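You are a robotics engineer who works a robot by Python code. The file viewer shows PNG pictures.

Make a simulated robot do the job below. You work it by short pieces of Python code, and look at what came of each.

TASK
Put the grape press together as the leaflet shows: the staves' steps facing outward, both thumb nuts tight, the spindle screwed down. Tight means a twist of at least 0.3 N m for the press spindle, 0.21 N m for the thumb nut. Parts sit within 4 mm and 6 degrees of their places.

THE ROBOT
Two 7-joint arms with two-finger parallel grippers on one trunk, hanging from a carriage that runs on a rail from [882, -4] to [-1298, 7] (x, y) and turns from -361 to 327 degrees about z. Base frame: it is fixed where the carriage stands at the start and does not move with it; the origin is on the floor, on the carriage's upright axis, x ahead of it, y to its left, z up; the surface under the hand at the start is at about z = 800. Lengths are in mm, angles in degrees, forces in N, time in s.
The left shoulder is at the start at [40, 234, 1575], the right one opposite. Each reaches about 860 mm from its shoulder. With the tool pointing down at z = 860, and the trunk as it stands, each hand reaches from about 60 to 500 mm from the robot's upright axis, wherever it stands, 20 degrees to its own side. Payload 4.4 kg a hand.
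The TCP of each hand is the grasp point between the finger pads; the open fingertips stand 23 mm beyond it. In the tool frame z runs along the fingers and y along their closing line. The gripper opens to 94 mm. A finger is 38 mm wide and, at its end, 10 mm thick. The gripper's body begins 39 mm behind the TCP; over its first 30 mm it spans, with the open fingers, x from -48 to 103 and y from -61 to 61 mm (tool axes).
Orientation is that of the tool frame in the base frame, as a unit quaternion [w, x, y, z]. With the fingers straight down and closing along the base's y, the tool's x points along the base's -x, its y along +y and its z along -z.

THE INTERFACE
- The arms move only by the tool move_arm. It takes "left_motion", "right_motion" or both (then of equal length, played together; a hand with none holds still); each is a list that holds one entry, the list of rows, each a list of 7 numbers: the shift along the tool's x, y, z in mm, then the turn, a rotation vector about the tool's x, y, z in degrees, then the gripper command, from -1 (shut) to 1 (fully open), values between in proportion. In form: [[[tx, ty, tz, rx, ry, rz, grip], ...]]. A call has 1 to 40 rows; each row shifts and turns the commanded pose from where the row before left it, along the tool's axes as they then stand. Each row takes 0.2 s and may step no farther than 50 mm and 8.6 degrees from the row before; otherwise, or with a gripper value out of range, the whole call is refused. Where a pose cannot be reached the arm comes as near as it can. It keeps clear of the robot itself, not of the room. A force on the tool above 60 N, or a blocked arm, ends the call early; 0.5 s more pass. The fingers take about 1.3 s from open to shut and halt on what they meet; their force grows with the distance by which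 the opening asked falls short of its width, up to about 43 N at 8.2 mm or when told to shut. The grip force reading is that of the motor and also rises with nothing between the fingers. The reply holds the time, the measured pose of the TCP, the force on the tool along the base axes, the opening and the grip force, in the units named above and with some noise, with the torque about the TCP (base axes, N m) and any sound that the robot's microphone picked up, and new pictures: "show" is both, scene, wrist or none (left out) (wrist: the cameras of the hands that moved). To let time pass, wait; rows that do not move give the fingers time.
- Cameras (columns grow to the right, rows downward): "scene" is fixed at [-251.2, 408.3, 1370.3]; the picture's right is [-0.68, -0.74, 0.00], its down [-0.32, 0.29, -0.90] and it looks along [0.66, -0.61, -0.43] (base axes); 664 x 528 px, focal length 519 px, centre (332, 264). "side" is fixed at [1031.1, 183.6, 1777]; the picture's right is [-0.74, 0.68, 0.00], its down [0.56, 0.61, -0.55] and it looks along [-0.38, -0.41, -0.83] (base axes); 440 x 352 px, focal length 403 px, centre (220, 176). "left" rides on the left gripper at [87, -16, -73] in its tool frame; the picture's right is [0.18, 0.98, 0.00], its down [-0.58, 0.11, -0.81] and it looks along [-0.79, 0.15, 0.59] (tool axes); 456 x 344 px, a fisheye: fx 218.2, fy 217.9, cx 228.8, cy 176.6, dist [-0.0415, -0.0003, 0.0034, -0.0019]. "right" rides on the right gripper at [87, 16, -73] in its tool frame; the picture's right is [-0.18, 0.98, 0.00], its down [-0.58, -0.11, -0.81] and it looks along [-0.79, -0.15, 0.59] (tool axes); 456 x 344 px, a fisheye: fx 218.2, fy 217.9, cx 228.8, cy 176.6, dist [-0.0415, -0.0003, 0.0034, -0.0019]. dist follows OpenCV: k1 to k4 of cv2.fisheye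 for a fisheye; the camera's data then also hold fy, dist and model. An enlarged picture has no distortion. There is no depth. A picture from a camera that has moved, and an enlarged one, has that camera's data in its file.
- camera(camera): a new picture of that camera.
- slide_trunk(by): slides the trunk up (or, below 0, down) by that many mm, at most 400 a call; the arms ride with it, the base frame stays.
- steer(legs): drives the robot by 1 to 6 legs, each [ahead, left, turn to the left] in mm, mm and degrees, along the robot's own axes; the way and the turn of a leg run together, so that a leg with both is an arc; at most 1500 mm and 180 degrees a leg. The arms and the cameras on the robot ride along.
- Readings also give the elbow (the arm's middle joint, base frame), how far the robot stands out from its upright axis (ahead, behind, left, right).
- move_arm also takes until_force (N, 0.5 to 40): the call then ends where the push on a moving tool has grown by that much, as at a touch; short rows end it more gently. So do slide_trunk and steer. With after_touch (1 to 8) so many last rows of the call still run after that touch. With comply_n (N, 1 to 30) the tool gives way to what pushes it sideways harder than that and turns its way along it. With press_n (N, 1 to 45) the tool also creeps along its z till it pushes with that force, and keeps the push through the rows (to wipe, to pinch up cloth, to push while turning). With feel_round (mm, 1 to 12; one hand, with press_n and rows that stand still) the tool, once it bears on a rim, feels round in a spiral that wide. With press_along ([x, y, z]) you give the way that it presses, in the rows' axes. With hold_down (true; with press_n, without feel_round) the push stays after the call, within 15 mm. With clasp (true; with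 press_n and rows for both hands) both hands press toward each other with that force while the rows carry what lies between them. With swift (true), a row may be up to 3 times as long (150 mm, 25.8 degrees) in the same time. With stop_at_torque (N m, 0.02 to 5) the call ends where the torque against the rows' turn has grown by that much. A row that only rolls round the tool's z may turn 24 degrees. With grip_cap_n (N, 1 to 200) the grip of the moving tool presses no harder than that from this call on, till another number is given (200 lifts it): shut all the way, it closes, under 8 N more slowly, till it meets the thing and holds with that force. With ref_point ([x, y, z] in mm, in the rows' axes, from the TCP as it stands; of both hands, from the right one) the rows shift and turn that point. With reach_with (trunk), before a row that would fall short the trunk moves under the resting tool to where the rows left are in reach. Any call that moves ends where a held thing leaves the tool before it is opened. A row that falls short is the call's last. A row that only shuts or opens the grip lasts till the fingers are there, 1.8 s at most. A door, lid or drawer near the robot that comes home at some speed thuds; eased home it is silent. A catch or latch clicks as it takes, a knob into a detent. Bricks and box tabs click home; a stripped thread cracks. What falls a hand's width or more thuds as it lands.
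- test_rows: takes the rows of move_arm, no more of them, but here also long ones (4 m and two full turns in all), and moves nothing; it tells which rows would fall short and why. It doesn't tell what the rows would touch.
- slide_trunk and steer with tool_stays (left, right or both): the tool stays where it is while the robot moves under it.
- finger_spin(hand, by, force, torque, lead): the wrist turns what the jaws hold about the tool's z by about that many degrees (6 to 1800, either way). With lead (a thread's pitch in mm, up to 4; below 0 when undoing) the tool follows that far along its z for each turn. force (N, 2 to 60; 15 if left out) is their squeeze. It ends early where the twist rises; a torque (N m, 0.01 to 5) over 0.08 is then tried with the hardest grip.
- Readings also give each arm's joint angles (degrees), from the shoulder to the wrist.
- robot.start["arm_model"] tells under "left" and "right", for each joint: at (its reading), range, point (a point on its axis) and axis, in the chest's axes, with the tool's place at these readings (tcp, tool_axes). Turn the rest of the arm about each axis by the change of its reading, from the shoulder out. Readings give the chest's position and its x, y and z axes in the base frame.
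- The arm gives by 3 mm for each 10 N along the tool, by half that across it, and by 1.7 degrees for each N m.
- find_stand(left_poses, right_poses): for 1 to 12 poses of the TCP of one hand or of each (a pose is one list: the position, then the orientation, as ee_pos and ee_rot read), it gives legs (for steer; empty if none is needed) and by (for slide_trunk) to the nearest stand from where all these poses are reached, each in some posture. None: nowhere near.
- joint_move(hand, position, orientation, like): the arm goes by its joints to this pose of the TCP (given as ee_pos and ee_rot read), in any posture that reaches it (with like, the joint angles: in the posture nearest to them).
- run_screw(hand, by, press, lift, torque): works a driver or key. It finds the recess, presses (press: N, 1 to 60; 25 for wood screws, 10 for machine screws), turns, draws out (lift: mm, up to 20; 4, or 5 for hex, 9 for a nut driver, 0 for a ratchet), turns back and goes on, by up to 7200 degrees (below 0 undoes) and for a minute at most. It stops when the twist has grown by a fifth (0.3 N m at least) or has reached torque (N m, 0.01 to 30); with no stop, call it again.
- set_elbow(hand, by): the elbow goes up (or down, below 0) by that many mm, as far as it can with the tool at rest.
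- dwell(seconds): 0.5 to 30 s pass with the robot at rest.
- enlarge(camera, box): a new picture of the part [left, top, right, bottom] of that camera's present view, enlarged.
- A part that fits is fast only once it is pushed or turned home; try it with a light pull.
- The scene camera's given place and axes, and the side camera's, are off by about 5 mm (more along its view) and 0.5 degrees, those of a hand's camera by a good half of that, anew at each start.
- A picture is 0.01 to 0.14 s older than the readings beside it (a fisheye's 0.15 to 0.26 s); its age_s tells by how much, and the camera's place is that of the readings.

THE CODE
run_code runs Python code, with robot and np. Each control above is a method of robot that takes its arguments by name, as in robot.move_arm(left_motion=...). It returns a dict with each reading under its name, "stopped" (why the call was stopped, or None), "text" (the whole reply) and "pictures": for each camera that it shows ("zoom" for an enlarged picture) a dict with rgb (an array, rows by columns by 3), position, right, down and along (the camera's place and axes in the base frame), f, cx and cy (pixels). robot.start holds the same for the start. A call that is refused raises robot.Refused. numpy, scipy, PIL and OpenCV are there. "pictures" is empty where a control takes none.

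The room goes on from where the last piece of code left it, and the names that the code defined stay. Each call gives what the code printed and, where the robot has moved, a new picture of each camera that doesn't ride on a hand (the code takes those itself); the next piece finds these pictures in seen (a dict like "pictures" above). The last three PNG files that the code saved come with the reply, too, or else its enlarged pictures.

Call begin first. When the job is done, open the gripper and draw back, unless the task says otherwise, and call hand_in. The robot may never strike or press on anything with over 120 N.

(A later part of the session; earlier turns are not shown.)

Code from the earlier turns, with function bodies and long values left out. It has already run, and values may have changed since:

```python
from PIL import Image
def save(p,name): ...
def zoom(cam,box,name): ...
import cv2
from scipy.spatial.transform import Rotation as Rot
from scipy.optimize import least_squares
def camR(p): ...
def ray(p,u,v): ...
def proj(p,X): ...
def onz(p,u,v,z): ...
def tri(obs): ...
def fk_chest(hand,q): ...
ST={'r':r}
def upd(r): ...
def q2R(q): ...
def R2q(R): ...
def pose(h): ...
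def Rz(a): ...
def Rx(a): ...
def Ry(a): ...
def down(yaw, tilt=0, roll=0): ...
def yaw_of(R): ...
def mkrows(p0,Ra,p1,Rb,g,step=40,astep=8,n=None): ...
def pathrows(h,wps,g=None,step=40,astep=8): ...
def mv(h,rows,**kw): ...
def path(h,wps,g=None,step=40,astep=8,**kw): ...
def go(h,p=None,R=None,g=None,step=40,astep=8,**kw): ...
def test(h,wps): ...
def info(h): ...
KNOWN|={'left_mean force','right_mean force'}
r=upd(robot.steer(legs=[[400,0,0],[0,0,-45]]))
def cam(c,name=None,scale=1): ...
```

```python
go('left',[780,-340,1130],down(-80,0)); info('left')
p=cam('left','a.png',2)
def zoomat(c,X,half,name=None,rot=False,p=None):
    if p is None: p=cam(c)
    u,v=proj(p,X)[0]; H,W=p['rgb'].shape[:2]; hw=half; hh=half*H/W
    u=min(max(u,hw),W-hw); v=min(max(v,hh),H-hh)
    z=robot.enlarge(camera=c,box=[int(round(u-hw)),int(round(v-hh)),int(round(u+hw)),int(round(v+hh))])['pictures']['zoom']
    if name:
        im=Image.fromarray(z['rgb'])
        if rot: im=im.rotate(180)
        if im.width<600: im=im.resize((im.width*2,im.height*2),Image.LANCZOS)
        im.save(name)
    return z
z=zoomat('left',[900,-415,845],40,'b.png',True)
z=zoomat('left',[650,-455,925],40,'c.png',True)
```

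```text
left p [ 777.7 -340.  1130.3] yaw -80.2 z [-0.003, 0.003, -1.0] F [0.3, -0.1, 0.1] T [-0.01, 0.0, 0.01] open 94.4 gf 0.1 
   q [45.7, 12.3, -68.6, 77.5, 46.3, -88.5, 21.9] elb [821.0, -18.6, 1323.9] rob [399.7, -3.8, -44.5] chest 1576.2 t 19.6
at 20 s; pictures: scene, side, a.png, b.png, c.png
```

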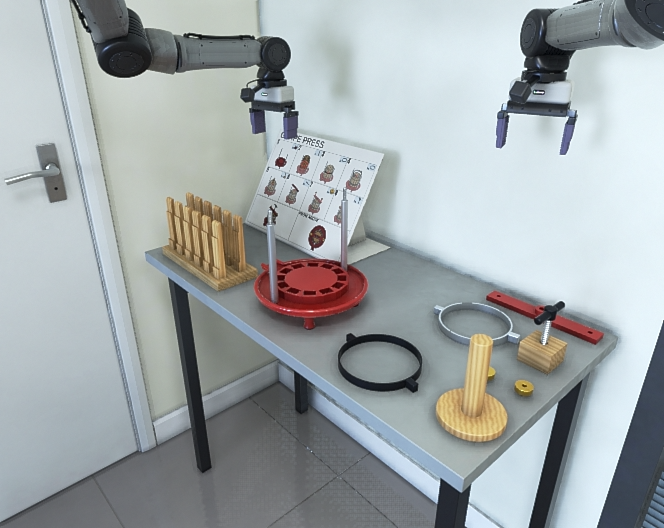

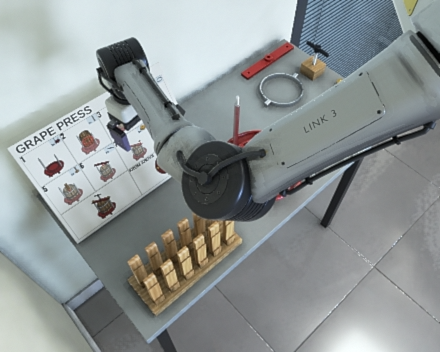

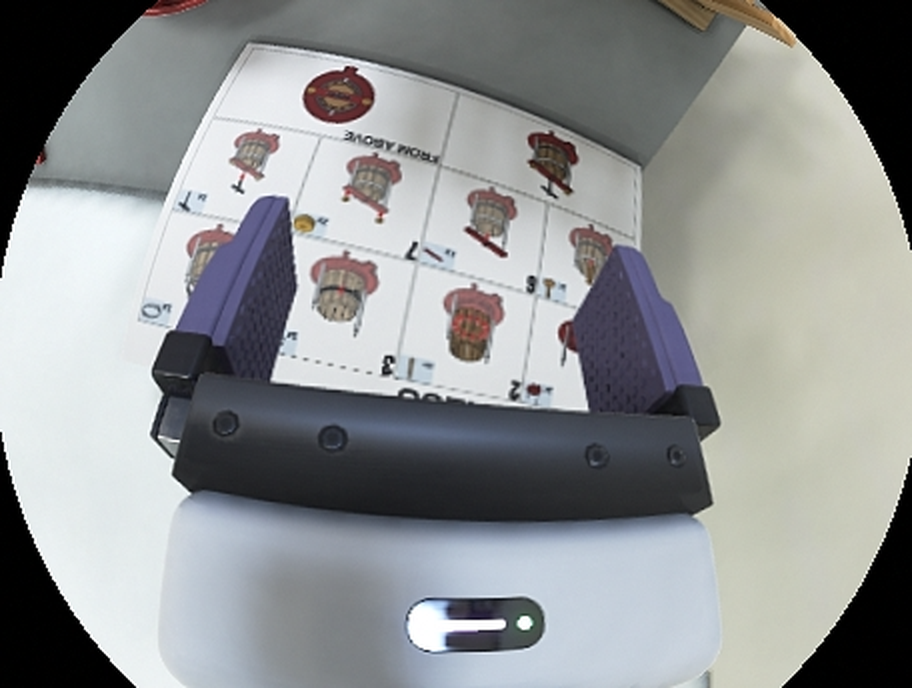

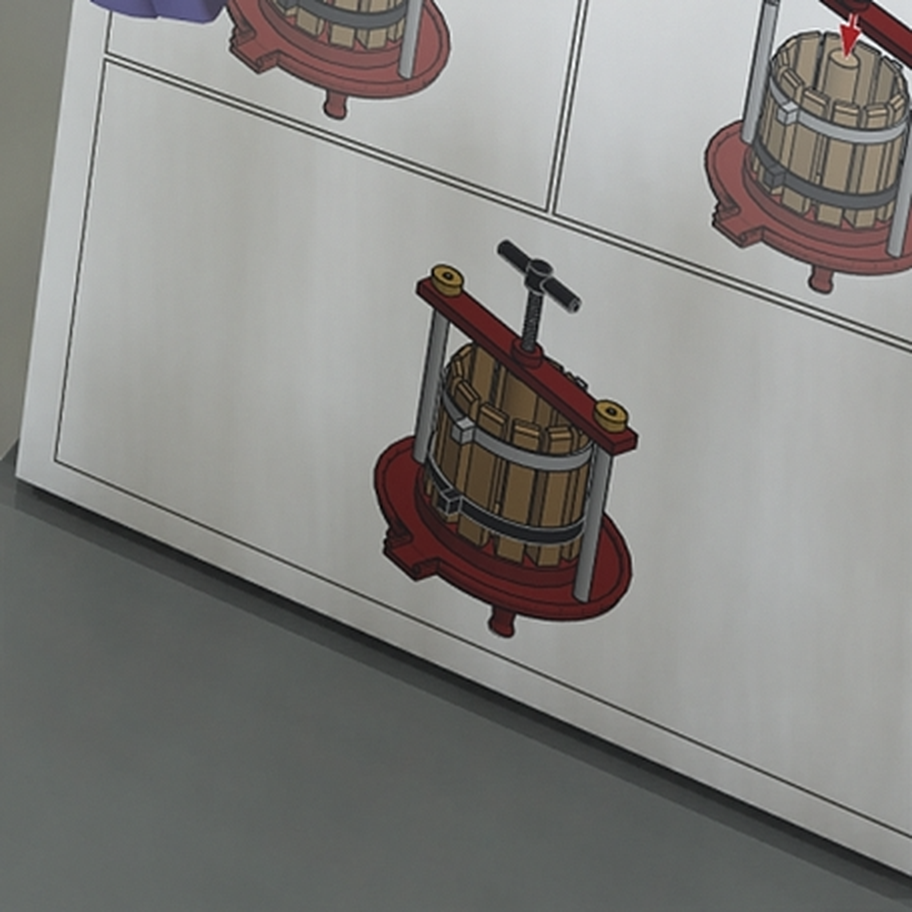

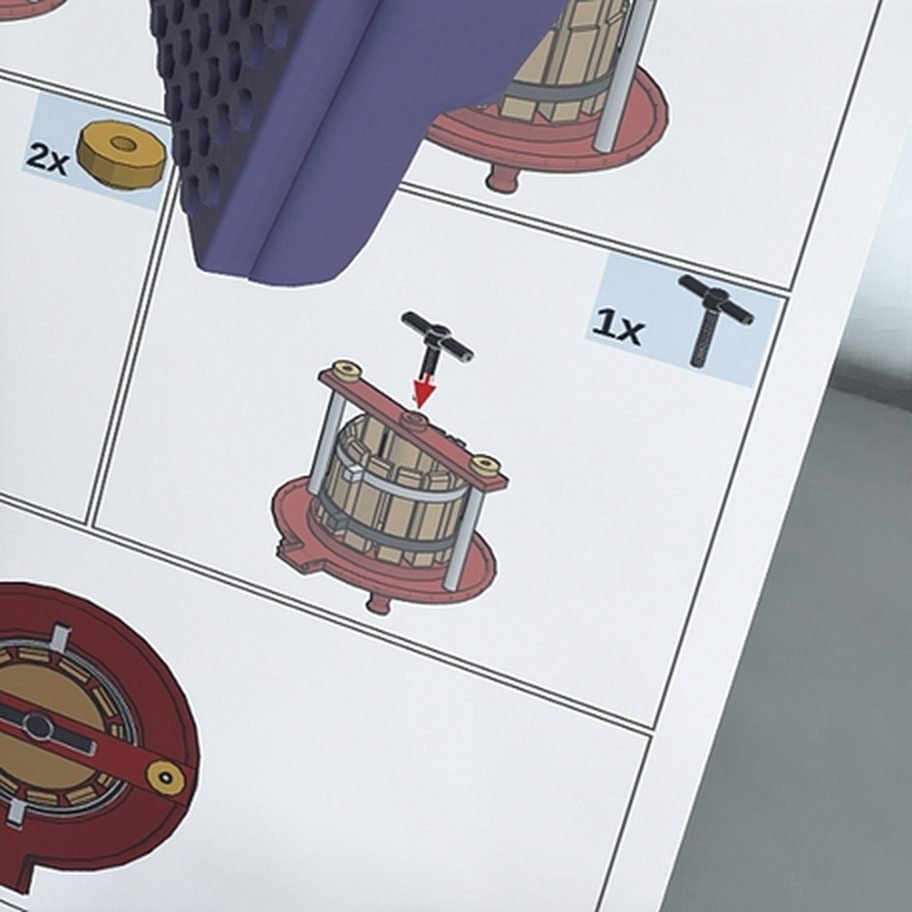

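```python
print(test('left',[([700,-250,1150],down(-70)),([503,-223,1150],down(-90)),([503,-223,1105],down(-90))]))
path('left',[([700,-250,1150],down(-70)),([503,-223,1150],down(-90)),([503,-223,1105],down(-90))]); info('left')
print([l for l in ST['r']['text'].split('\n') if 'allow' in l])
p=cam('left','a.png',2)
z=zoomat('left',[503,-223,866],55,'b.png')
print({k:(v if k!='rgb' else v.shape) for k,v in z.items()})
print({k:(v if k!='rgb' else v.shape) for k,v in p.items()})
```

```text
every row is in reach
left p [ 504.1 -224.5 1108.8] yaw -89.8 z [0.004, -0.001, -1.0] F [-0.4, 0.1, -0.7] T [0.0, -0.01, 0.01] open 94.4 gf 0.0 
   q [29.7, 5.8, -87.5, 104.4, 30.1, -98.7, 47.1] elb [732.8, 9.3, 1248.2] rob [399.7, -3.8, -44.5] chest 1573.5 t 22.2
["left joints allow a turn about the tool's z of: [260.0, -160.0]"]
{'position': array([ 486.4, -137.7, 1182.6]), 'right': array([0.98, 0.19, 0.  ]), 'down': array([ 0.11, -0.58,  0.81]), 'along': array([ 0.15, -0.79, -0.59]), 'f': 639.4, 'cx': 231.4, 'cy': 742.2, 'age_s': 0.17, 'rgb': (456, 456, 3)}
{'position': array([ 486.4, -137.7, 1182.6]), 'right': array([0.98, 0.19, 0.  ]), 'down': array([ 0.11, -0.58,  0.81]), 'along': array([ 0.15, -0.79, -0.59]), 'f': 218.2, 'cx': 228.8, 'cy': 176.6, 'fy': 217.9, 'dist': array([-0.04, -0.  ,  0.  , -0.  ]), 'model': 'fisheye', 'age_s': 0.17, 'rgb': (344, 456, 3)}
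at 22 s; pictures: scene, side, a.png, b.png
```

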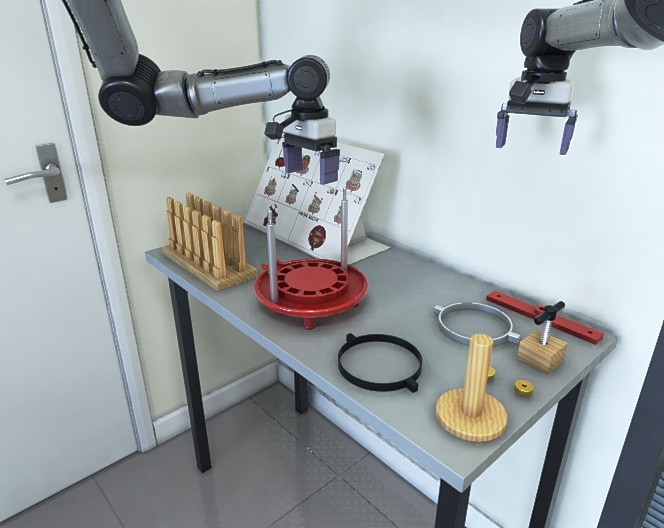

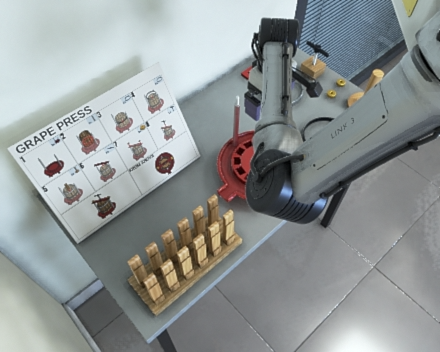

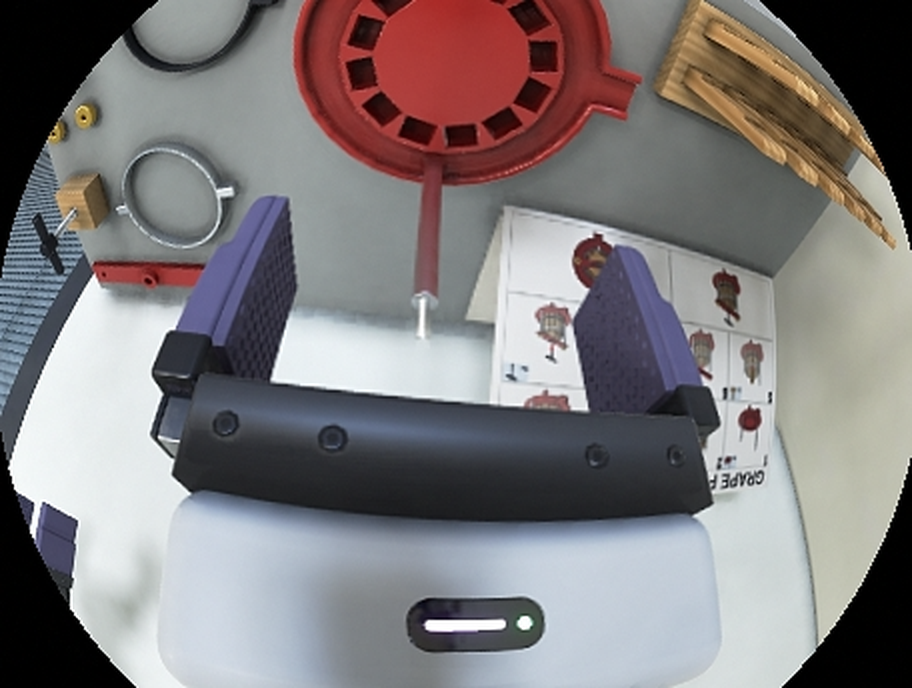

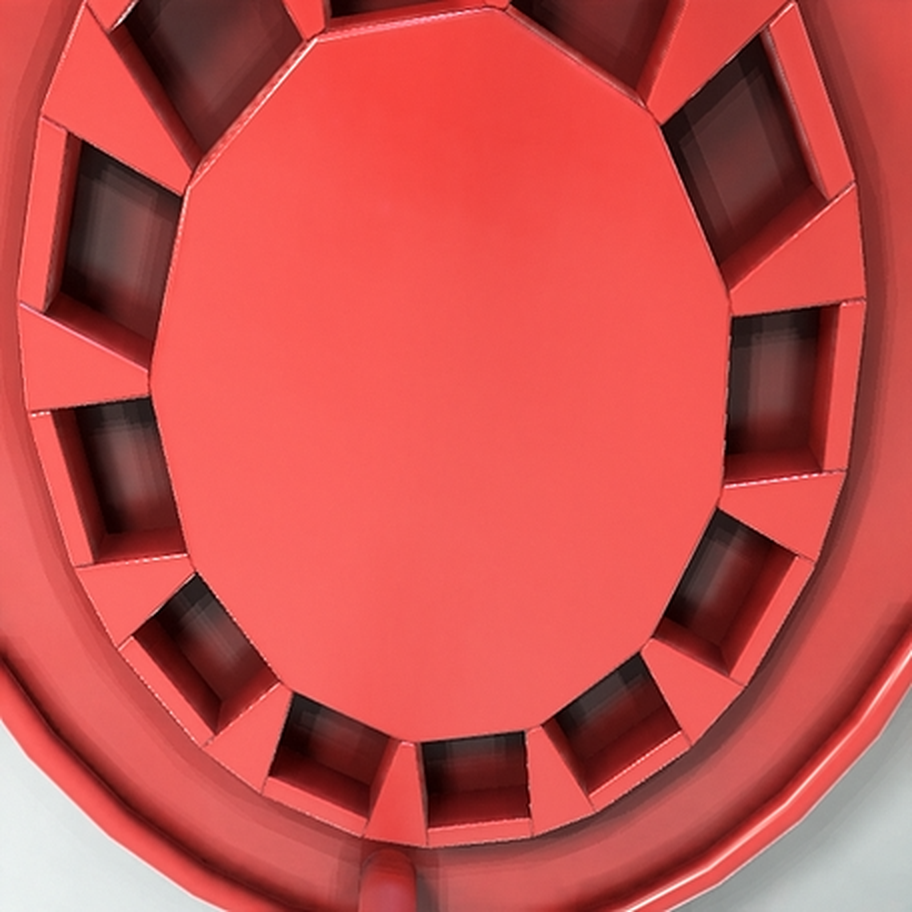

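```python
def zoompts(c,pts,name=None,margin=3,p=None,minh=38):
    if p is None: p=cam(c)
    uv=proj(p,pts); H,W=p['rgb'].shape[:2]
    lo=uv.min(0)-margin; hi=uv.max(0)+margin; ce=(lo+hi)/2; hw=np.maximum((hi-lo)/2,minh)
    b=[max(0,ce[0]-hw[0]),max(0,ce[1]-hw[1]),min(W,ce[0]+hw[0]),min(H,ce[1]+hw[1])]
    z=robot.enlarge(camera=c,box=[int(round(x)) for x in b])['pictures']['zoom']
    if name:
        im=Image.fromarray(z['rgb'])
        if im.width<600: im=im.resize((im.width*2,im.height*2),Image.LANCZOS)
        im.save(name)
    return z
def circ(c,r,z,n=24):
    a=np.linspace(0,2*np.pi,n,endpoint=False); return np.stack([c[0]+r*np.cos(a),c[1]+r*np.sin(a),np.full(n,float(z))],1)
VB=[]
C0=np.array([503,-223.])
for yaw,tilt,off,zz in [(-90,0,55,1105),(-45,0,55,1105),(0,0,55,1105),(45,0,55,1105),(0,0,100,1130),(-90,-15,0,1105),(-135,0,55,1105),(-180,0,55,1105),(-225,0,55,1105),(-270,0,55,1105),(-180,0,100,1130)]:
    R=down(yaw,tilt); P=np.array([C0[0],C0[1],zz])+off*down(yaw)[:,0]
    t=test('left',[(P,R)])
    if 'every row' not in t: print(yaw,t); continue
    go('left',P,R); upd(robot.dwell(seconds=0.5))
    z=zoompts('left',circ(C0,66,866))
    VB.append((z,pose('left'),ST['r']['left_joint angles'])); info('left')
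def sheet(ims,name,cols=4,size=None):
    ims=[np.array(Image.fromarray(i).resize(size,Image.LANCZOS)) if size else i for i in ims]
    H=max(i.shape[0] for i in ims); W=max(i.shape[1] for i in ims); rows=(len(ims)+cols-1)//cols
    out=np.zeros((H*rows,W*min(cols,len(ims)),3),np.uint8)
    for k,i in enumerate(ims):
        out[(k//cols)*H:(k//cols)*H+i.shape[0],(k%cols)*W:(k%cols)*W+i.shape[1]]=i
    Image.fromarray(out).save(name)
sheet([v[0]['rgb'] for v in VB],'a.png',4,(300,300))
```

```text
left p [ 502.2 -170.8 1104.7] yaw -89.7 z [-0.004, 0.001, -1.0] F [-0.1, 0.0, 0.3] T [-0.03, -0.01, -0.04] open 94.4 gf 0.1 
   q [27.0, 11.4, -90.8, 112.1, 27.5, -99.1, 50.5] elb [743.9, 51.6, 1243.3] rob [399.7, -3.8, -44.5] chest 1575.5 t 23.6
left p [ 463.4 -180.5 1102.1] yaw -45.2 z [-0.001, -0.002, -1.0] F [0.0, 0.8, -0.6] T [0.0, -0.01, -0.01] open 94.4 gf 0.0 
   q [13.7, 5.3, -81.1, 108.3, 14.9, -104.7, 84.1] elb [661.2, 75.0, 1209.3] rob [399.7, -3.8, -44.5] chest 1573.7 t 25.7
left p [ 450.2 -223.9 1104.8] yaw -0.3 z [0.004, -0.002, -1.0] F [0.9, -0.4, -1.0] T [0.01, -0.01, 0.0] open 94.4 gf 0.1 
   q [4.3, -4.4, -69.1, 100.7, 2.4, -106.4, 114.3] elb [579.6, 66.2, 1207.8] rob [399.7, -3.8, -44.5] chest 1574.6 t 27.8
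left p [ 463.7 -262.1 1104.3] yaw 45.3 z [-0.004, 0.005, -1.0] F [0.8, 0.2, 0.4] T [-0.02, 0.02, -0.04] open 94.4 gf 0.1 
   q [4.3, -9.4, -62.5, 94.9, -0.2, -105.3, 152.8] elb [561.8, 44.6, 1210.6] rob [399.7, -3.8, -44.5] chest 1573.6 t 30.3
left p [ 402.3 -221.4 1131. ] yaw -0.0 z [0.0, 0.002, -1.0] F [-0.5, 0.4, -1.0] T [0.01, 0.02, 0.0] open 94.4 gf 0.1 
   q [9.6, -6.9, -79.2, 101.0, 8.7, -109.4, 126.8] elb [589.4, 39.8, 1210.5] rob [399.7, -3.8, -44.5] chest 1574.7 t 32.4
left p [ 502.5 -225.  1104.1] yaw -90.0 z [0.0, 0.255, -0.967] F [0.6, -0.5, -0.1] T [0.03, -0.01, 0.01] open 94.4 gf 0.1 
   q [34.8, 1.1, -89.9, 95.5, 45.9, -103.7, 48.7] elb [731.2, -32.5, 1266.0] rob [399.7, -3.8, -44.5] chest 1574.2 t 35.7
left p [ 543.5 -183.4 1105.6] yaw -135.0 z [0.003, -0.001, -1.0] F [0.5, 0.5, -0.3] T [0.0, -0.04, 0.01] open 94.4 gf 0.1 
   q [43.5, 13.1, -102.4, 111.7, 39.5, -88.7, 14.1] elb [809.9, 1.5, 1302.8] rob [399.7, -3.8, -44.5] chest 1574.2 t 37.8
left p [ 556.  -225.  1104.4] yaw -180.0 z [0.002, 0.002, -1.0] F [0.8, -0.7, 0.7] T [0.02, 0.0, 0.0] open 94.4 gf 0.1 
   q [55.3, 8.0, -110.4, 105.3, 49.3, -78.6, -27.4] elb [823.7, -61.5, 1352.6] rob [399.7, -3.8, -44.5] chest 1574.7 t 39.9
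left p [ 542.1 -259.9 1105. ] yaw 135.2 z [-0.004, -0.0, -1.0] F [-0.3, -0.6, -0.3] T [0.02, 0.01, 0.01] open 94.4 gf 0.0 
   q [62.7, 0.2, -117.0, 98.9, 56.8, -70.6, -69.1] elb [807.7, -112.6, 1393.7] rob [399.7, -3.8, -44.5] chest 1574.7 t 42.0
left p [ 504.2 -277.8 1105.8] yaw 90.0 z [-0.003, 0.0, -1.0] F [-0.6, -0.4, -0.8] T [0.0, -0.01, 0.04] open 94.4 gf 0.1 
   q [66.9, -8.9, -122.8, 94.2, 62.5, -65.3, -109.4] elb [769.7, -153.9, 1416.5] rob [399.7, -3.8, -44.5] chest 1574.3 t 44.1
left p [ 605.5 -222.5 1127.7] yaw 179.8 z [-0.002, -0.004, -1.0] F [0.9, 0.1, -0.3] T [0.02, 0.03, -0.03] open 94.4 gf 0.0 
   q [58.3, 14.3, -107.5, 109.1, 51.7, -78.8, -32.0] elb [856.1, -36.9, 1373.8] rob [399.7, -3.8, -44.5] chest 1574.3 t 47.4
at 47 s; pictures: scene, side, a.png
```

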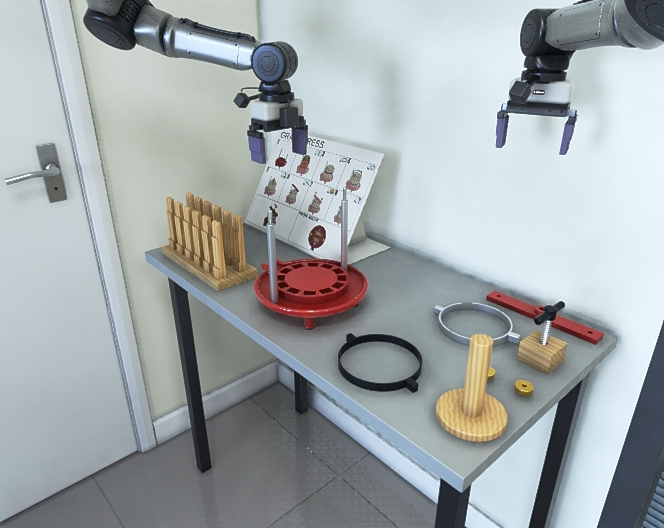

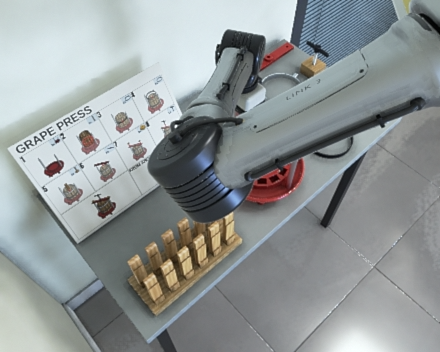

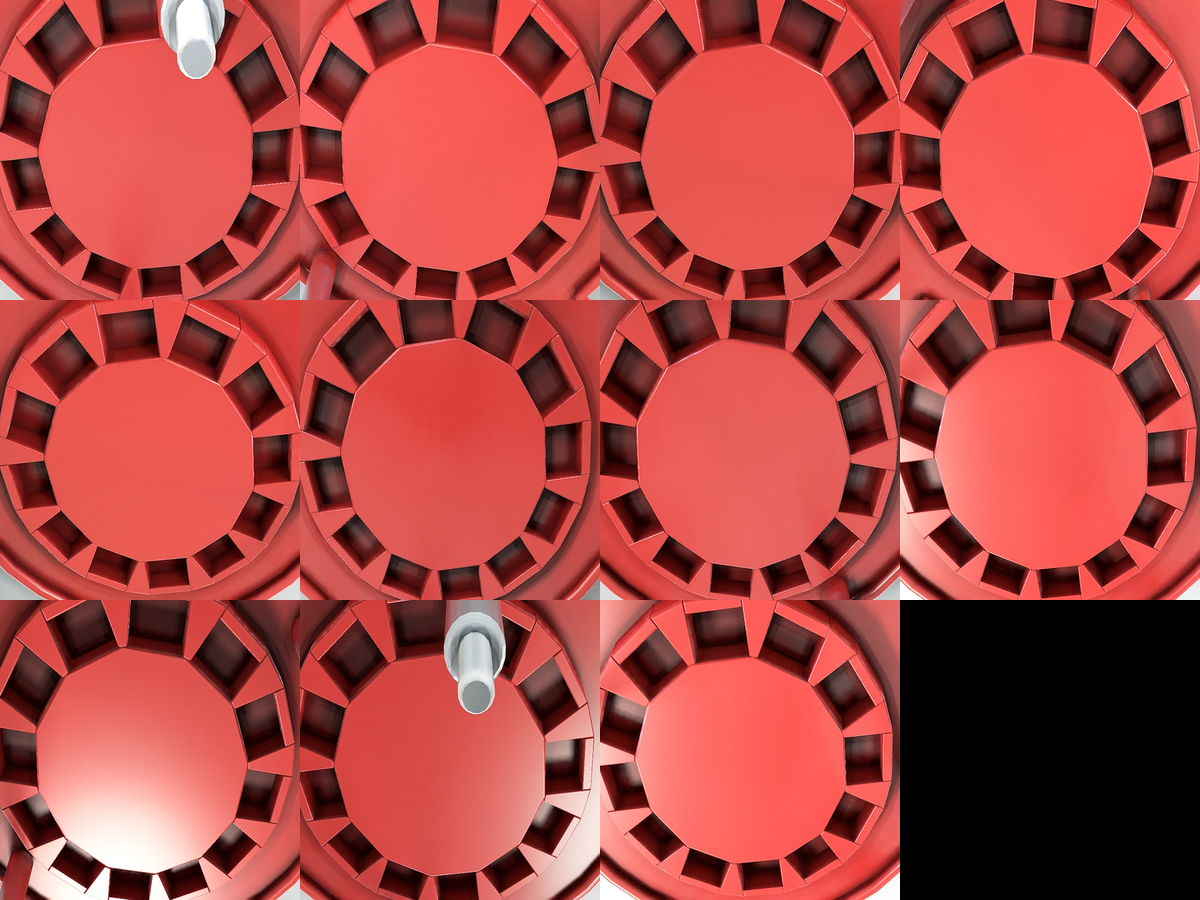

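```python
def ortho(p,c,z,half=80,res=0.2):
    n=int(2*half/res); xs=c[0]-half+res*(np.arange(n)+.5); ys=c[1]+half-res*(np.arange(n)+.5)
    X,Y=np.meshgrid(xs,ys); P=np.stack([X.ravel(),Y.ravel(),np.full(X.size,float(z))],1)
    uv=proj(p,P).astype(np.float32)-0.5
    return cv2.remap(p['rgb'],uv[:,0].reshape(n,n),uv[:,1].reshape(n,n),cv2.INTER_CUBIC)
sheet([ortho(v[0],C0,866,80,0.4) for v in VB],'a.png',4)
Image.fromarray(ortho(VB[4][0],C0,866,80,0.16)).save('b.png')
```

```text
at 47 s; pictures: a.png, b.png
```

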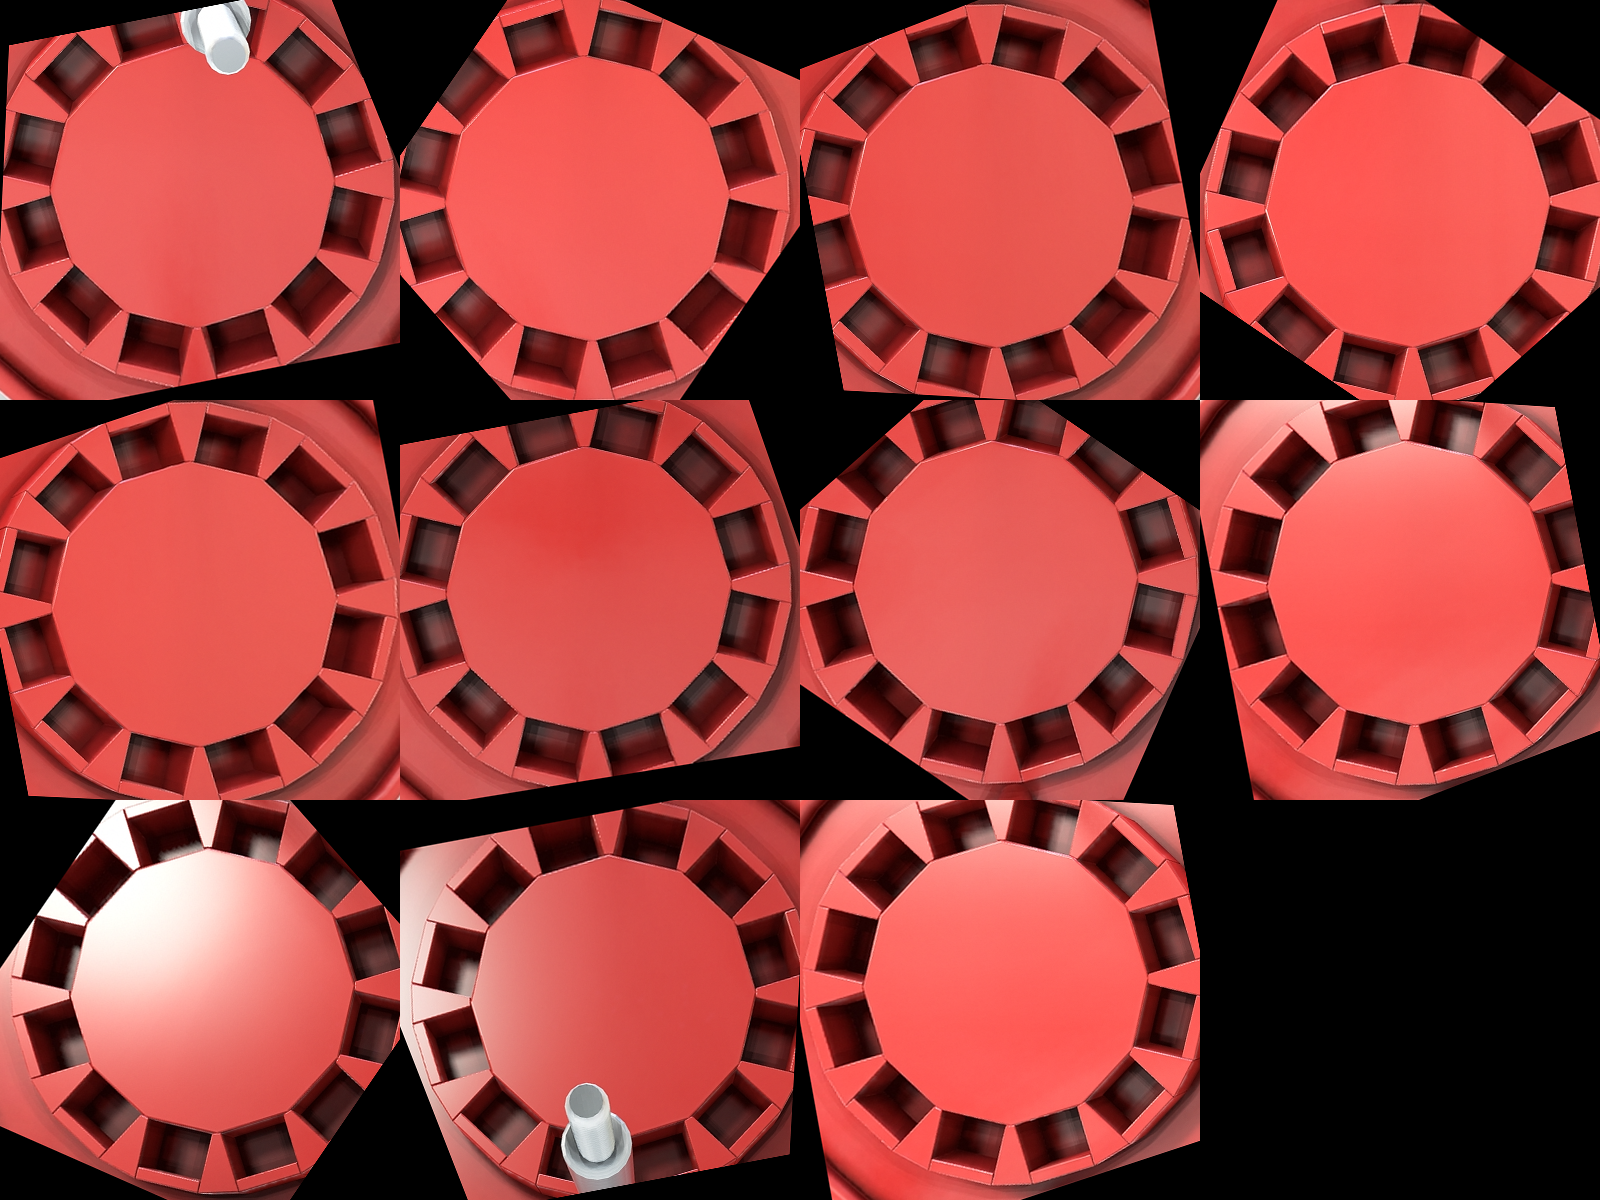

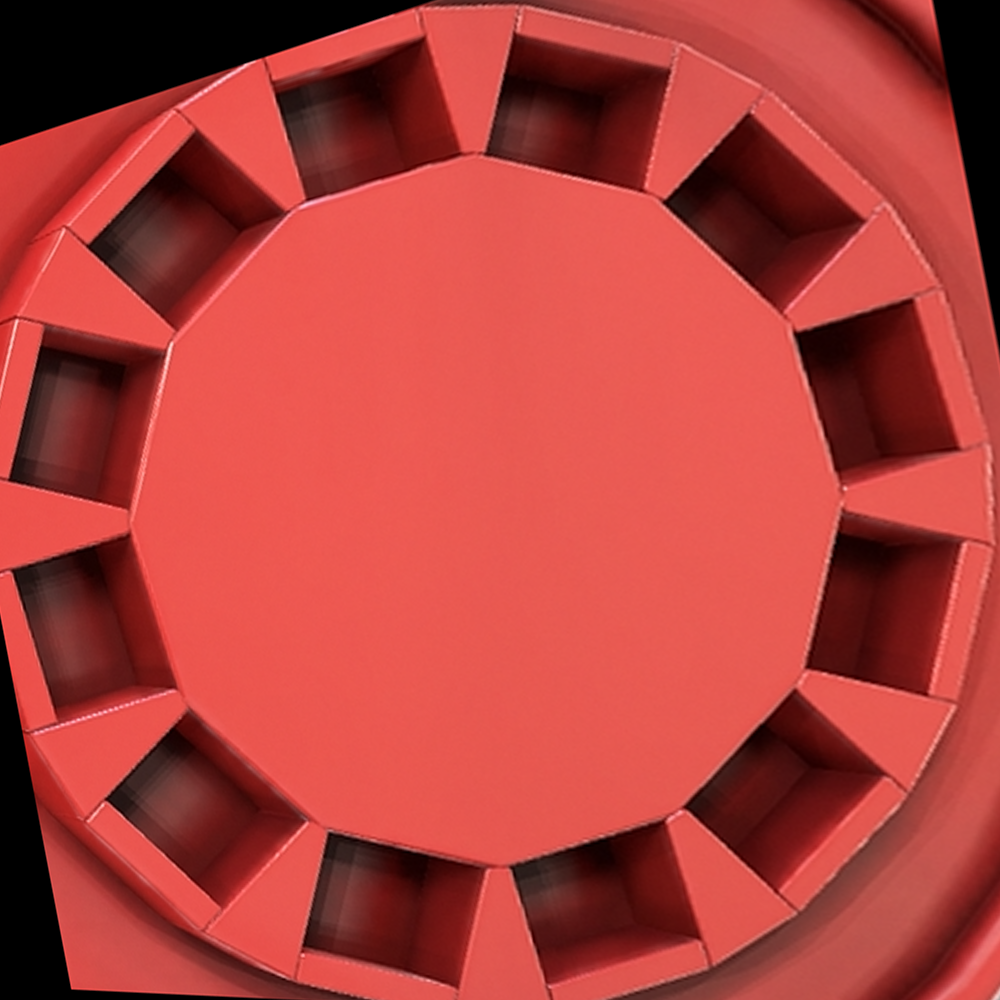

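```python
from scipy.ndimage import map_coordinates, gaussian_filter
def pocket_samples(r1,r2,w,ns=5):
    S_=[] # k, edge id, local (r,t), outward normal (from pocket to top)
    for k in range(12):
        for s in np.linspace(-.7,.7,ns):
            S_.append((k,0,r1,s*w,-1,0)); S_.append((k,1,r2,s*w,1,0))
            rr=(r1+r2)/2+s*(r2-r1)/2
            S_.append((k,2,rr,w,0,1)); S_.append((k,3,rr,-w,0,-1))
    return np.array(S_,float)
def pk_world(S_,cx,cy,z,phi):
    a=np.radians(phi+15+30*S_[:,0]); er=np.stack([np.cos(a),np.sin(a),0*a],1); et=np.stack([-np.sin(a),np.cos(a),0*a],1)
    P=np.array([cx,cy,z])+er*S_[:,2:3]+et*S_[:,3:4]; N=er*S_[:,4:5]+et*S_[:,5:6]
    return P,N
def samp(img,uv): return map_coordinates(img,[uv[:,1]-.5,uv[:,0]-.5],order=1,cval=np.nan)
def rough_fit(p,par,rng=8):
    cx,cy,z,phi,r1,r2,w=par; S_=pocket_samples(r1,r2,w); g=gaussian_filter(p['rgb'].astype(float).sum(2),1.5)
    best=None
    for dx in np.arange(-rng,rng+.1,0.75):
        for dy in np.arange(-rng,rng+.1,0.75):
            P,N=pk_world(S_,cx+dx,cy+dy,z,phi)
            s=np.nanmean(np.clip(samp(g,proj(p,P+N*1.0))-samp(g,proj(p,P-N*1.0)),-80,80))
            if best is None or s>best[0]: best=(s,dx,dy)
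    return best
def pk_edges(p,par,rng=1.5):
    cx,cy,z,phi,r1,r2,w=par; S_=pocket_samples(r1,r2,w); P,N=pk_world(S_,cx,cy,z,phi)
    g=gaussian_filter(p['rgb'].astype(float).sum(2),0.7); ts=np.arange(-rng-.3,rng+.31,0.05)
    pr=np.stack([samp(g,proj(p,P+N*t)) for t in ts],1)
    d=pr[:,12:]-pr[:,:-12]; tt=ts[6:-6]; ok=~np.isnan(d).any(1); d=np.nan_to_num(d)
    i=d.argmax(1); ok&=(d.max(1)>40)&(i>0)&(i<len(tt)-1)
    uv=proj(p,P+N*tt[i][:,None])
    return S_[ok,:2].astype(int),uv[ok]
def rays(p,uv):
    d=np.stack([(uv[:,0]-p['cx'])/p['f'],(uv[:,1]-p['cy'])/p['f'],np.ones(len(uv))],1)@camR(p).T
    return np.array(p['position'],float),d
def pk_res(p,ids,uv,par):
    cx,cy,z,phi,r1,r2,w=par; o,d=rays(p,uv); X=o+d*((z-o[2])/d[:,2:3])
    a=np.radians(phi+15+30*ids[:,0]); r=(X[:,0]-cx)*np.cos(a)+(X[:,1]-cy)*np.sin(a); t=-(X[:,0]-cx)*np.sin(a)+(X[:,1]-cy)*np.cos(a)
    return np.choose(ids[:,1],[r-r1,r-r2,t-w,t+w])
par0=[503,-223,866,2.0,55,74,12.7]
ED=[]
for p,_,_ in VB:
    s,dx,dy=rough_fit(p,par0); par=list(par0); par[0]+=dx; par[1]+=dy
    for it in range(3):
        ids,uv=pk_edges(p,par,1.5 if it<2 else 0.8)
        f=least_squares(lambda x: pk_res(p,ids,uv,[x[0],x[1],866,*x[2:]]),[par[0],par[1],*par[3:]],loss='soft_l1',f_scale=0.2)
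        par=[f.x[0],f.x[1],866,*f.x[2:]]
    ED.append((ids,uv)); print(np.array(par),len(ids),np.round(np.median(abs(f.fun)),3))
```

```text
[ 500.03 -217.46  866.      1.88   55.23   75.17   12.91] 215 0.087
[ 498.05 -222.5   866.      1.82   55.35   75.18   12.87] 226 0.079
[ 499.48 -225.3   866.      1.77   55.25   75.09   12.89] 229 0.088
[ 506.15 -225.06  866.      1.7    55.24   75.24   12.95] 222 0.086
[ 500.75 -224.66  866.      1.89   55.51   75.39   12.94] 240 0.091
[ 498.63 -218.87  866.      1.89   55.45   75.35   12.84] 224 0.103
[ 501.31 -215.95  866.      1.86   55.12   74.96   12.89] 220 0.114
[ 506.84 -216.04  866.      1.85   55.16   75.33   13.05] 224 0.102
[ 507.86 -219.1   866.      1.79   54.84   75.46   13.17] 218 0.093
[ 508.2  -221.74  866.      1.79   55.06   75.48   13.08] 209 0.091
[ 505.23 -216.05  866.      1.76   55.22   75.37   13.04] 235 0.107
at 47 s; pictures: none, as the robot has not moved
```

```python
CAL={'left':np.zeros(6),'right':np.zeros(6),'scene':np.zeros(6),'side':np.zeros(6)}
def corr(p,c):
    q=dict(p); R=camR(p); U,_,Vt=np.linalg.svd(R); R=U@Vt
    q['position']=np.array(p['position'])+R@c[:3]
    R=R@Rot.from_rotvec(np.radians(c[3:6])).as_matrix()
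    q['right'],q['down'],q['along']=R.T
    return q
def gres(x):
    out=[pk_res(corr(p,x[7:13]),ids,uv,x[:7]) for (p,_,_),(ids,uv) in zip(VB,ED)]
    return np.concatenate(out+[x[7:10]/3*1.0,x[10:13]/0.3*1.0])
f=least_squares(gres,par0+[0]*6,loss='soft_l1',f_scale=0.5); X=f.x; print(X, np.median(abs(f.fun)))
for (p,_,q),(ids,uv) in zip(VB,ED):
    pc=corr(p,X[7:13])
    g=least_squares(lambda x: pk_res(pc,ids,uv,[*x,*X[4:7]]),X[:4],loss='soft_l1',f_scale=0.2)
    g2=least_squares(lambda x: pk_res(pc,ids,uv,[x[0],x[1],X[2],x[2],*X[4:7]]),X[[0,1,3]],loss='soft_l1',f_scale=0.2)
    print(g.x-X[:4],g2.x-X[[0,1,3]],np.round(np.median(abs(g.fun)),3),q)
```

```text
[ 503.24 -220.49  863.77    1.24   54.76   74.58   12.84    3.95   -2.25    6.35   -0.16   -0.29    0.49] 0.4336780945071723
[ 1.41  0.46 -0.38  0.05] [1.39 0.64 0.05] 0.076 [27.0, 11.4, -90.8, 112.1, 27.5, -99.1, 50.5]
[-0.25 -0.49 -0.13 -0.01] [-0.3  -0.45 -0.01] 0.091 [13.7, 5.3, -81.1, 108.3, 14.9, -104.7, 84.1]
[-1.04 -0.22 -0.56 -0.06] [-1.31 -0.25 -0.06] 0.082 [4.3, -4.4, -69.1, 100.7, 2.4, -106.4, 114.3]
[ 1.3   0.36 -0.08 -0.13] [ 1.27  0.33 -0.13] 0.072 [4.3, -9.4, -62.5, 94.9, -0.2, -105.3, 152.8]
[-0.93  0.08  1.11  0.05] [-0.31  0.15  0.05] 0.086 [9.6, -6.9, -79.2, 101.0, 8.7, -109.4, 126.8]
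[-0.14 -0.   -0.09  0.07] [-0.14  0.02  0.07] 0.119 [34.8, 1.1, -89.9, 95.5, 45.9, -103.7, 48.7]
[-0.66 -0.79 -1.1   0.03] [-0.33 -0.4   0.03] 0.09 [43.5, 13.1, -102.4, 111.7, 39.5, -88.7, 14.1]
[ 1.27 -0.25  0.07  0.03] [ 1.23 -0.26  0.03] 0.113 [55.3, 8.0, -110.4, 105.3, 49.3, -78.6, -27.4]
[-0.3  -0.29  0.22 -0.05] [-0.38 -0.23 -0.05] 0.202 [62.7, 0.2, -117.0, 98.9, 56.8, -70.6, -69.1]
[ 0.39  0.92  0.36 -0.05] [ 0.39  1.09 -0.04] 0.156 [66.9, -8.9, -122.8, 94.2, 62.5, -65.3, -109.4]
[ 0.2   0.07  0.7  -0.07] [-0.18  0.04 -0.07] 0.117 [58.3, 14.3, -107.5, 109.1, 51.7, -78.8, -32.0]
at 47 s; pictures: none, as the robot has not moved
```

```python
CAL['left']=X[7:13].copy(); BASE=X[:7].copy()
VR=[]
def look(h,P,R,pts,name=None,minh=38,margin=3):
    t=test(h,[(P,R)])
    if 'every row' not in t: print(t); return None
    go(h,P,R); upd(robot.dwell(seconds=0.5))
    return zoompts(h,pts,name,minh=minh,margin=margin)
def box(x0,x1,y0,y1,z0,z1): return np.array([[x,y,z] for x in(x0,x1) for y in(y0,y1) for z in(z0,z1)],float)
go('left',[640,-170,1130],down(-90))
z=look('left',[735,-60,1040],down(-90),box(700,775,-135,-120,820,962),'a.png'); VR.append(z); info('left')
go('left',[700,-130,1110],down(-45))
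z=look('left',[670,-150,1110],down(0),box(700,730,-200,-120,820,962),'b.png'); VR.append(z); info('left')
cam('left','c.png',2);
```

```text
left p [ 735.5  -58.4 1036.4] yaw -90.0 z [-0.003, 0.0, -1.0] F [-0.1, -0.4, 0.0] T [0.03, 0.0, 0.03] open 94.4 gf 0.0 
   q [34.2, 45.6, -92.4, 111.6, 35.2, -68.9, 32.5] elb [878.6, 198.5, 1338.0] rob [399.7, -3.8, -44.5] chest 1574.2 t 52.3
left p [ 669.6 -150.2 1110. ] yaw -0.1 z [0.002, -0.0, -1.0] F [-0.2, 0.2, 0.3] T [0.0, 0.02, 0.02] open 94.4 gf 0.0 
   q [21.4, 28.5, -67.7, 116.5, 30.6, -97.1, 115.8] elb [795.7, 149.3, 1258.8] rob [399.7, -3.8, -44.5] chest 1573.9 t 56.0
at 56 s; pictures: scene, side, a.png, b.png, c.png
```

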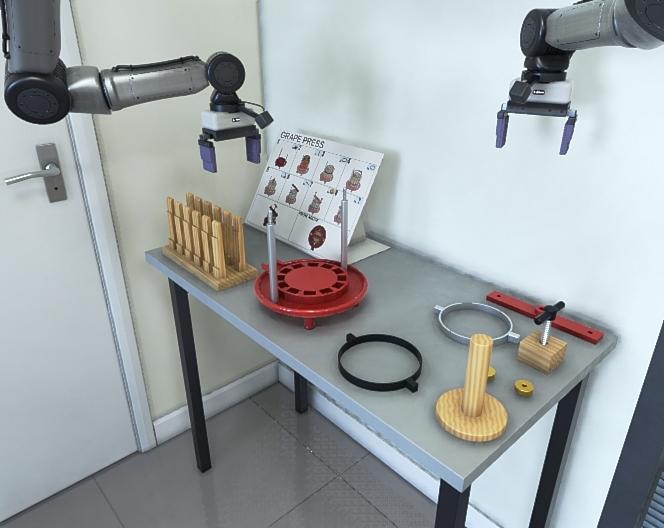

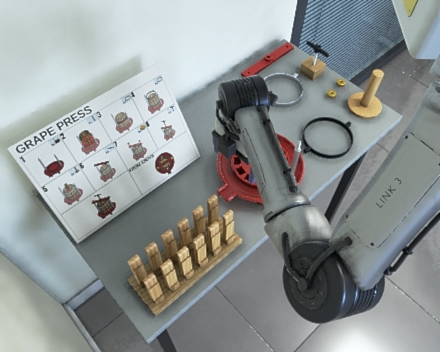

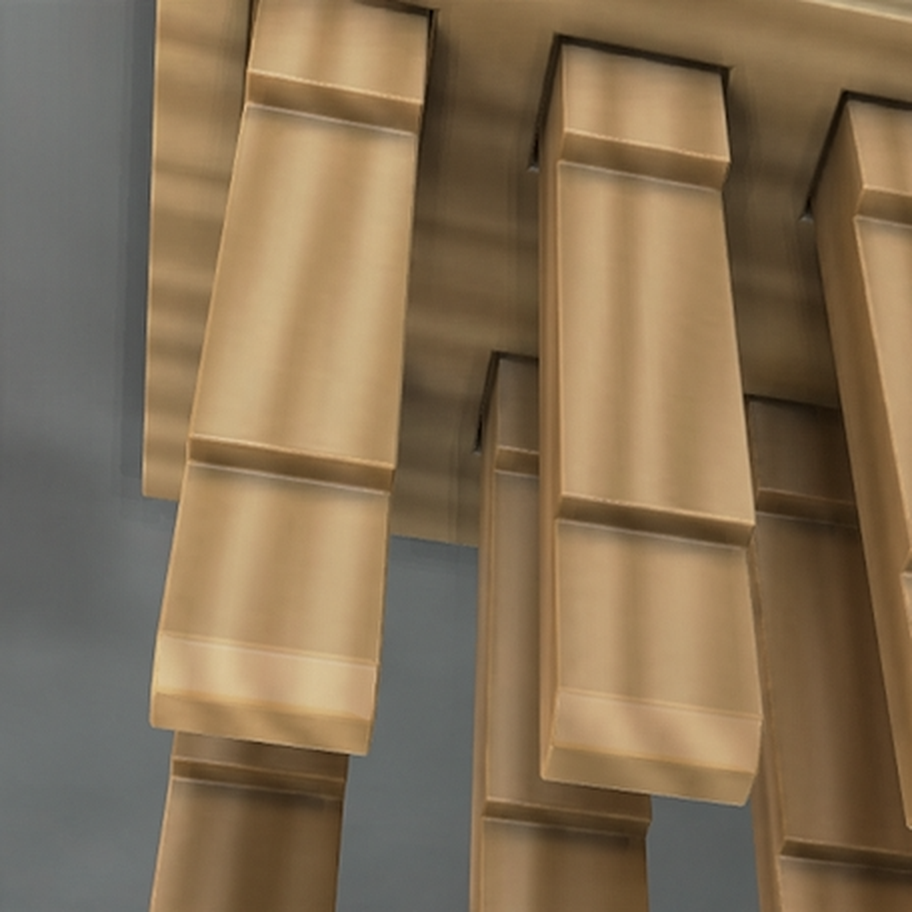

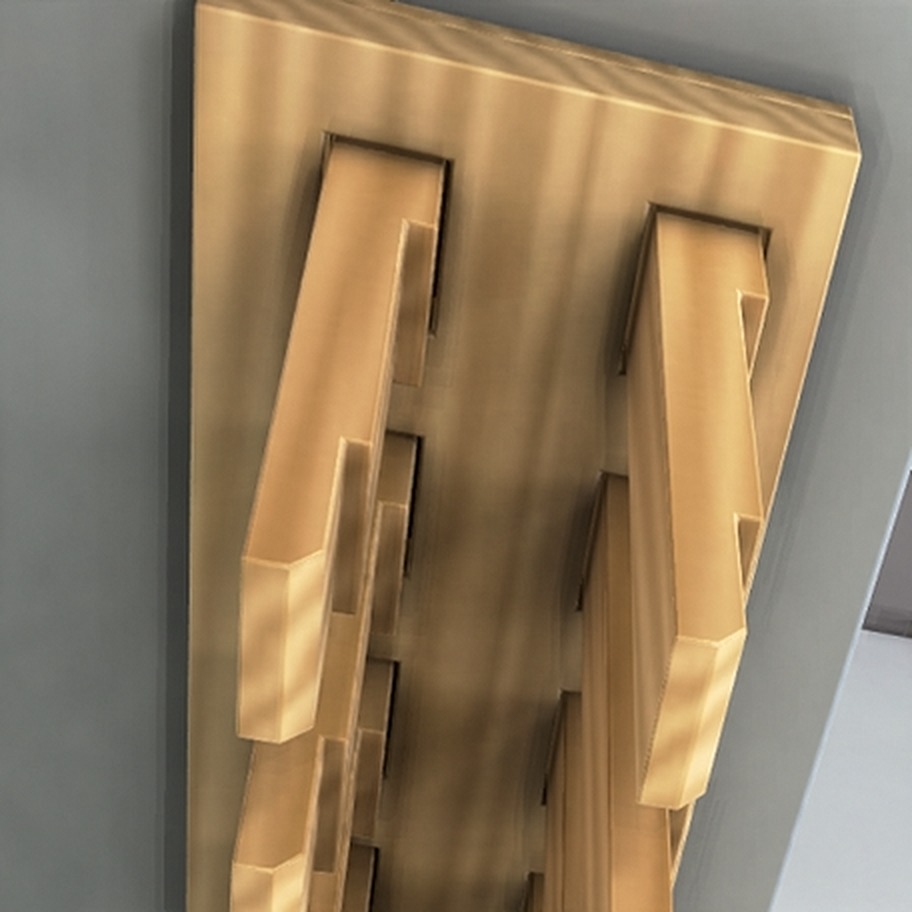

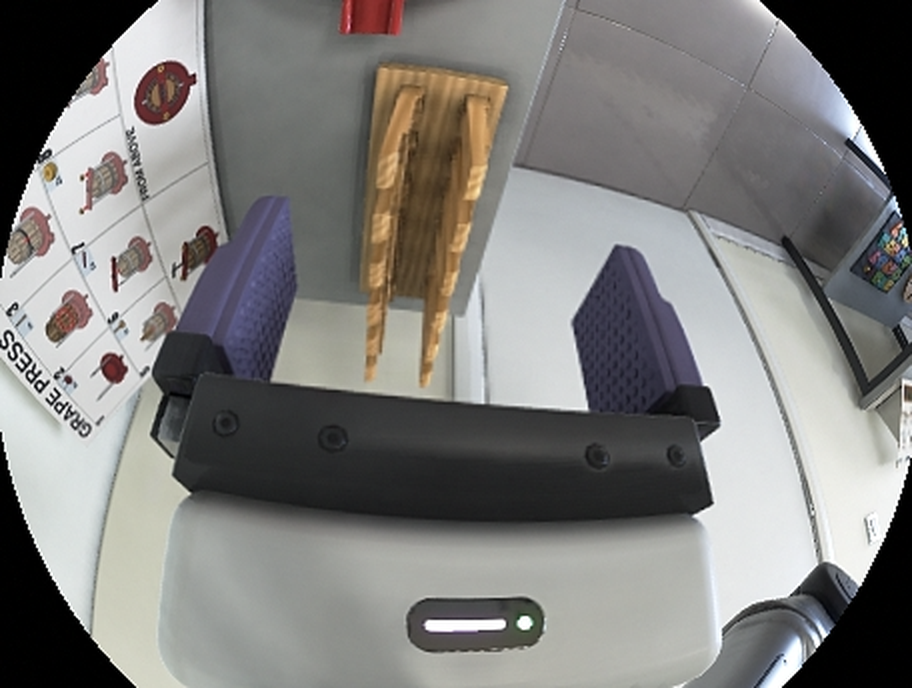

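```python
A_=corr(VR[0],CAL['left']); B_=corr(VR[1],CAL['left'])
for n,a,b in [('top back',(151,722),(677,637)),('top front',(155,690),(716,644)),('chamf end',(160,631),(746,629)),('up in',(189,460),(736,515)),('up out',(190,435),(763,519)),('low in',(246,101),(738,290)),('low out',(249,69),(767,297)),('top back+',(368,755),(639,803)),('top front+',(373,720),(676,809)),('chamf+',(377,663),(695,800)),
  ('B up out',(175,758),(369,443)),('B up in',(173,777),(341,438))]:
    print(n,tri([(A_,a[0]/2,a[1]/2),(B_,b[0]/2,b[1]/2)]))
for n,uv in [('rack c1',(195,22)),('rack c2',(861,153)),('hole B',(324,132)),('hole B',(454,160)),('hole F',(649,202)),('hole F',(771,229)),('hole F+',(619,374))]:
    print(n,[onz(B_,uv[0]/2,uv[1]/2,z) for z in (820,825)])
print('A rack',[onz(A_,142/2,495/2,z) for z in (820,825)])
print('A hole',[(onz(A_,555/2,34/2,z),onz(A_,732/2,68/2,z),onz(A_,531/2,168/2,z)) for z in (820,825)])
print('tops',onz(B_,677/2,637/2,958),onz(B_,639/2,803/2,958),onz(B_,242/2,558/2,958),onz(B_,239/2,736/2,958),onz(B_,232/2,862/2,958))
```

```text
top back (array([ 706.7 , -130.22,  951.52]), [0.85, 0.85])
top front (array([ 706.95, -125.19,  951.48]), [0.7, 0.7])
chamf end (array([ 706.9 , -121.02,  946.71]), [0.72, 0.72])
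up in (array([ 706.86, -120.99,  917.31]), [0.72, 0.72])
up out (array([ 706.8 , -117.25,  917.48]), [0.6, 0.6])
low in (array([ 706.7 , -117.23,  843.21]), [0.79, 0.79])
low out (array([ 706.84, -112.45,  843.6 ]), [0.71, 0.71])
top back+ (array([ 730.71, -130.74,  951.88]), [0.74, 0.74])
top front+ (array([ 730.79, -125.49,  951.7 ]), [0.83, 0.83])
chamf+ (array([ 731.21, -122.1 ,  946.95]), [1.62, 1.62])
B up out (array([ 706.2 , -171.81,  916.68]), [0.69, 0.69])
B up in (array([ 706.06, -175.52,  916.85]), [0.74, 0.74])
rack c1 [array([ 693.51, -207.13,  820.  ]), array([ 691.98, -206.5 ,  825.  ])]
rack c2 [array([692.71, -99.19, 820.  ]), array([ 691.19, -100.06,  825.  ])]
hole B [array([ 704.8 , -186.47,  820.  ]), array([ 703.11, -186.13,  825.  ])]
hole B [array([ 705.09, -165.15,  820.  ]), array([ 703.4, -165.1,  825. ])]
hole F [array([ 705.55, -132.29,  820.  ]), array([ 703.85, -132.7 ,  825.  ])]
hole F [array([ 705.95, -111.15,  820.  ]), array([ 704.24, -111.86,  825.  ])]
hole F+ [array([ 732.84, -132.53,  820.  ]), array([ 730.76, -132.94,  825.  ])]
A rack [array([ 689.73, -205.5 ,  820.  ]), array([ 690.31, -201.44,  825.  ])]
A hole [(array([ 748.69, -111.44,  820.  ]), array([ 775.5 , -111.76,  820.  ]), array([ 748.7 , -132.25,  820.  ])), (array([ 748.23, -109.04,  825.  ]), array([ 774.57, -109.35,  825.  ]), array([ 748.24, -129.48,  825.  ]))]
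tops [ 704.03 -131.46  958.  ] [ 727.53 -131.83  958.  ] [ 703.18 -184.52  958.  ] [ 726.65 -184.57  958.  ] [ 745.92 -185.27  958.  ]
at 56 s; pictures: none, as the robot has not moved
```

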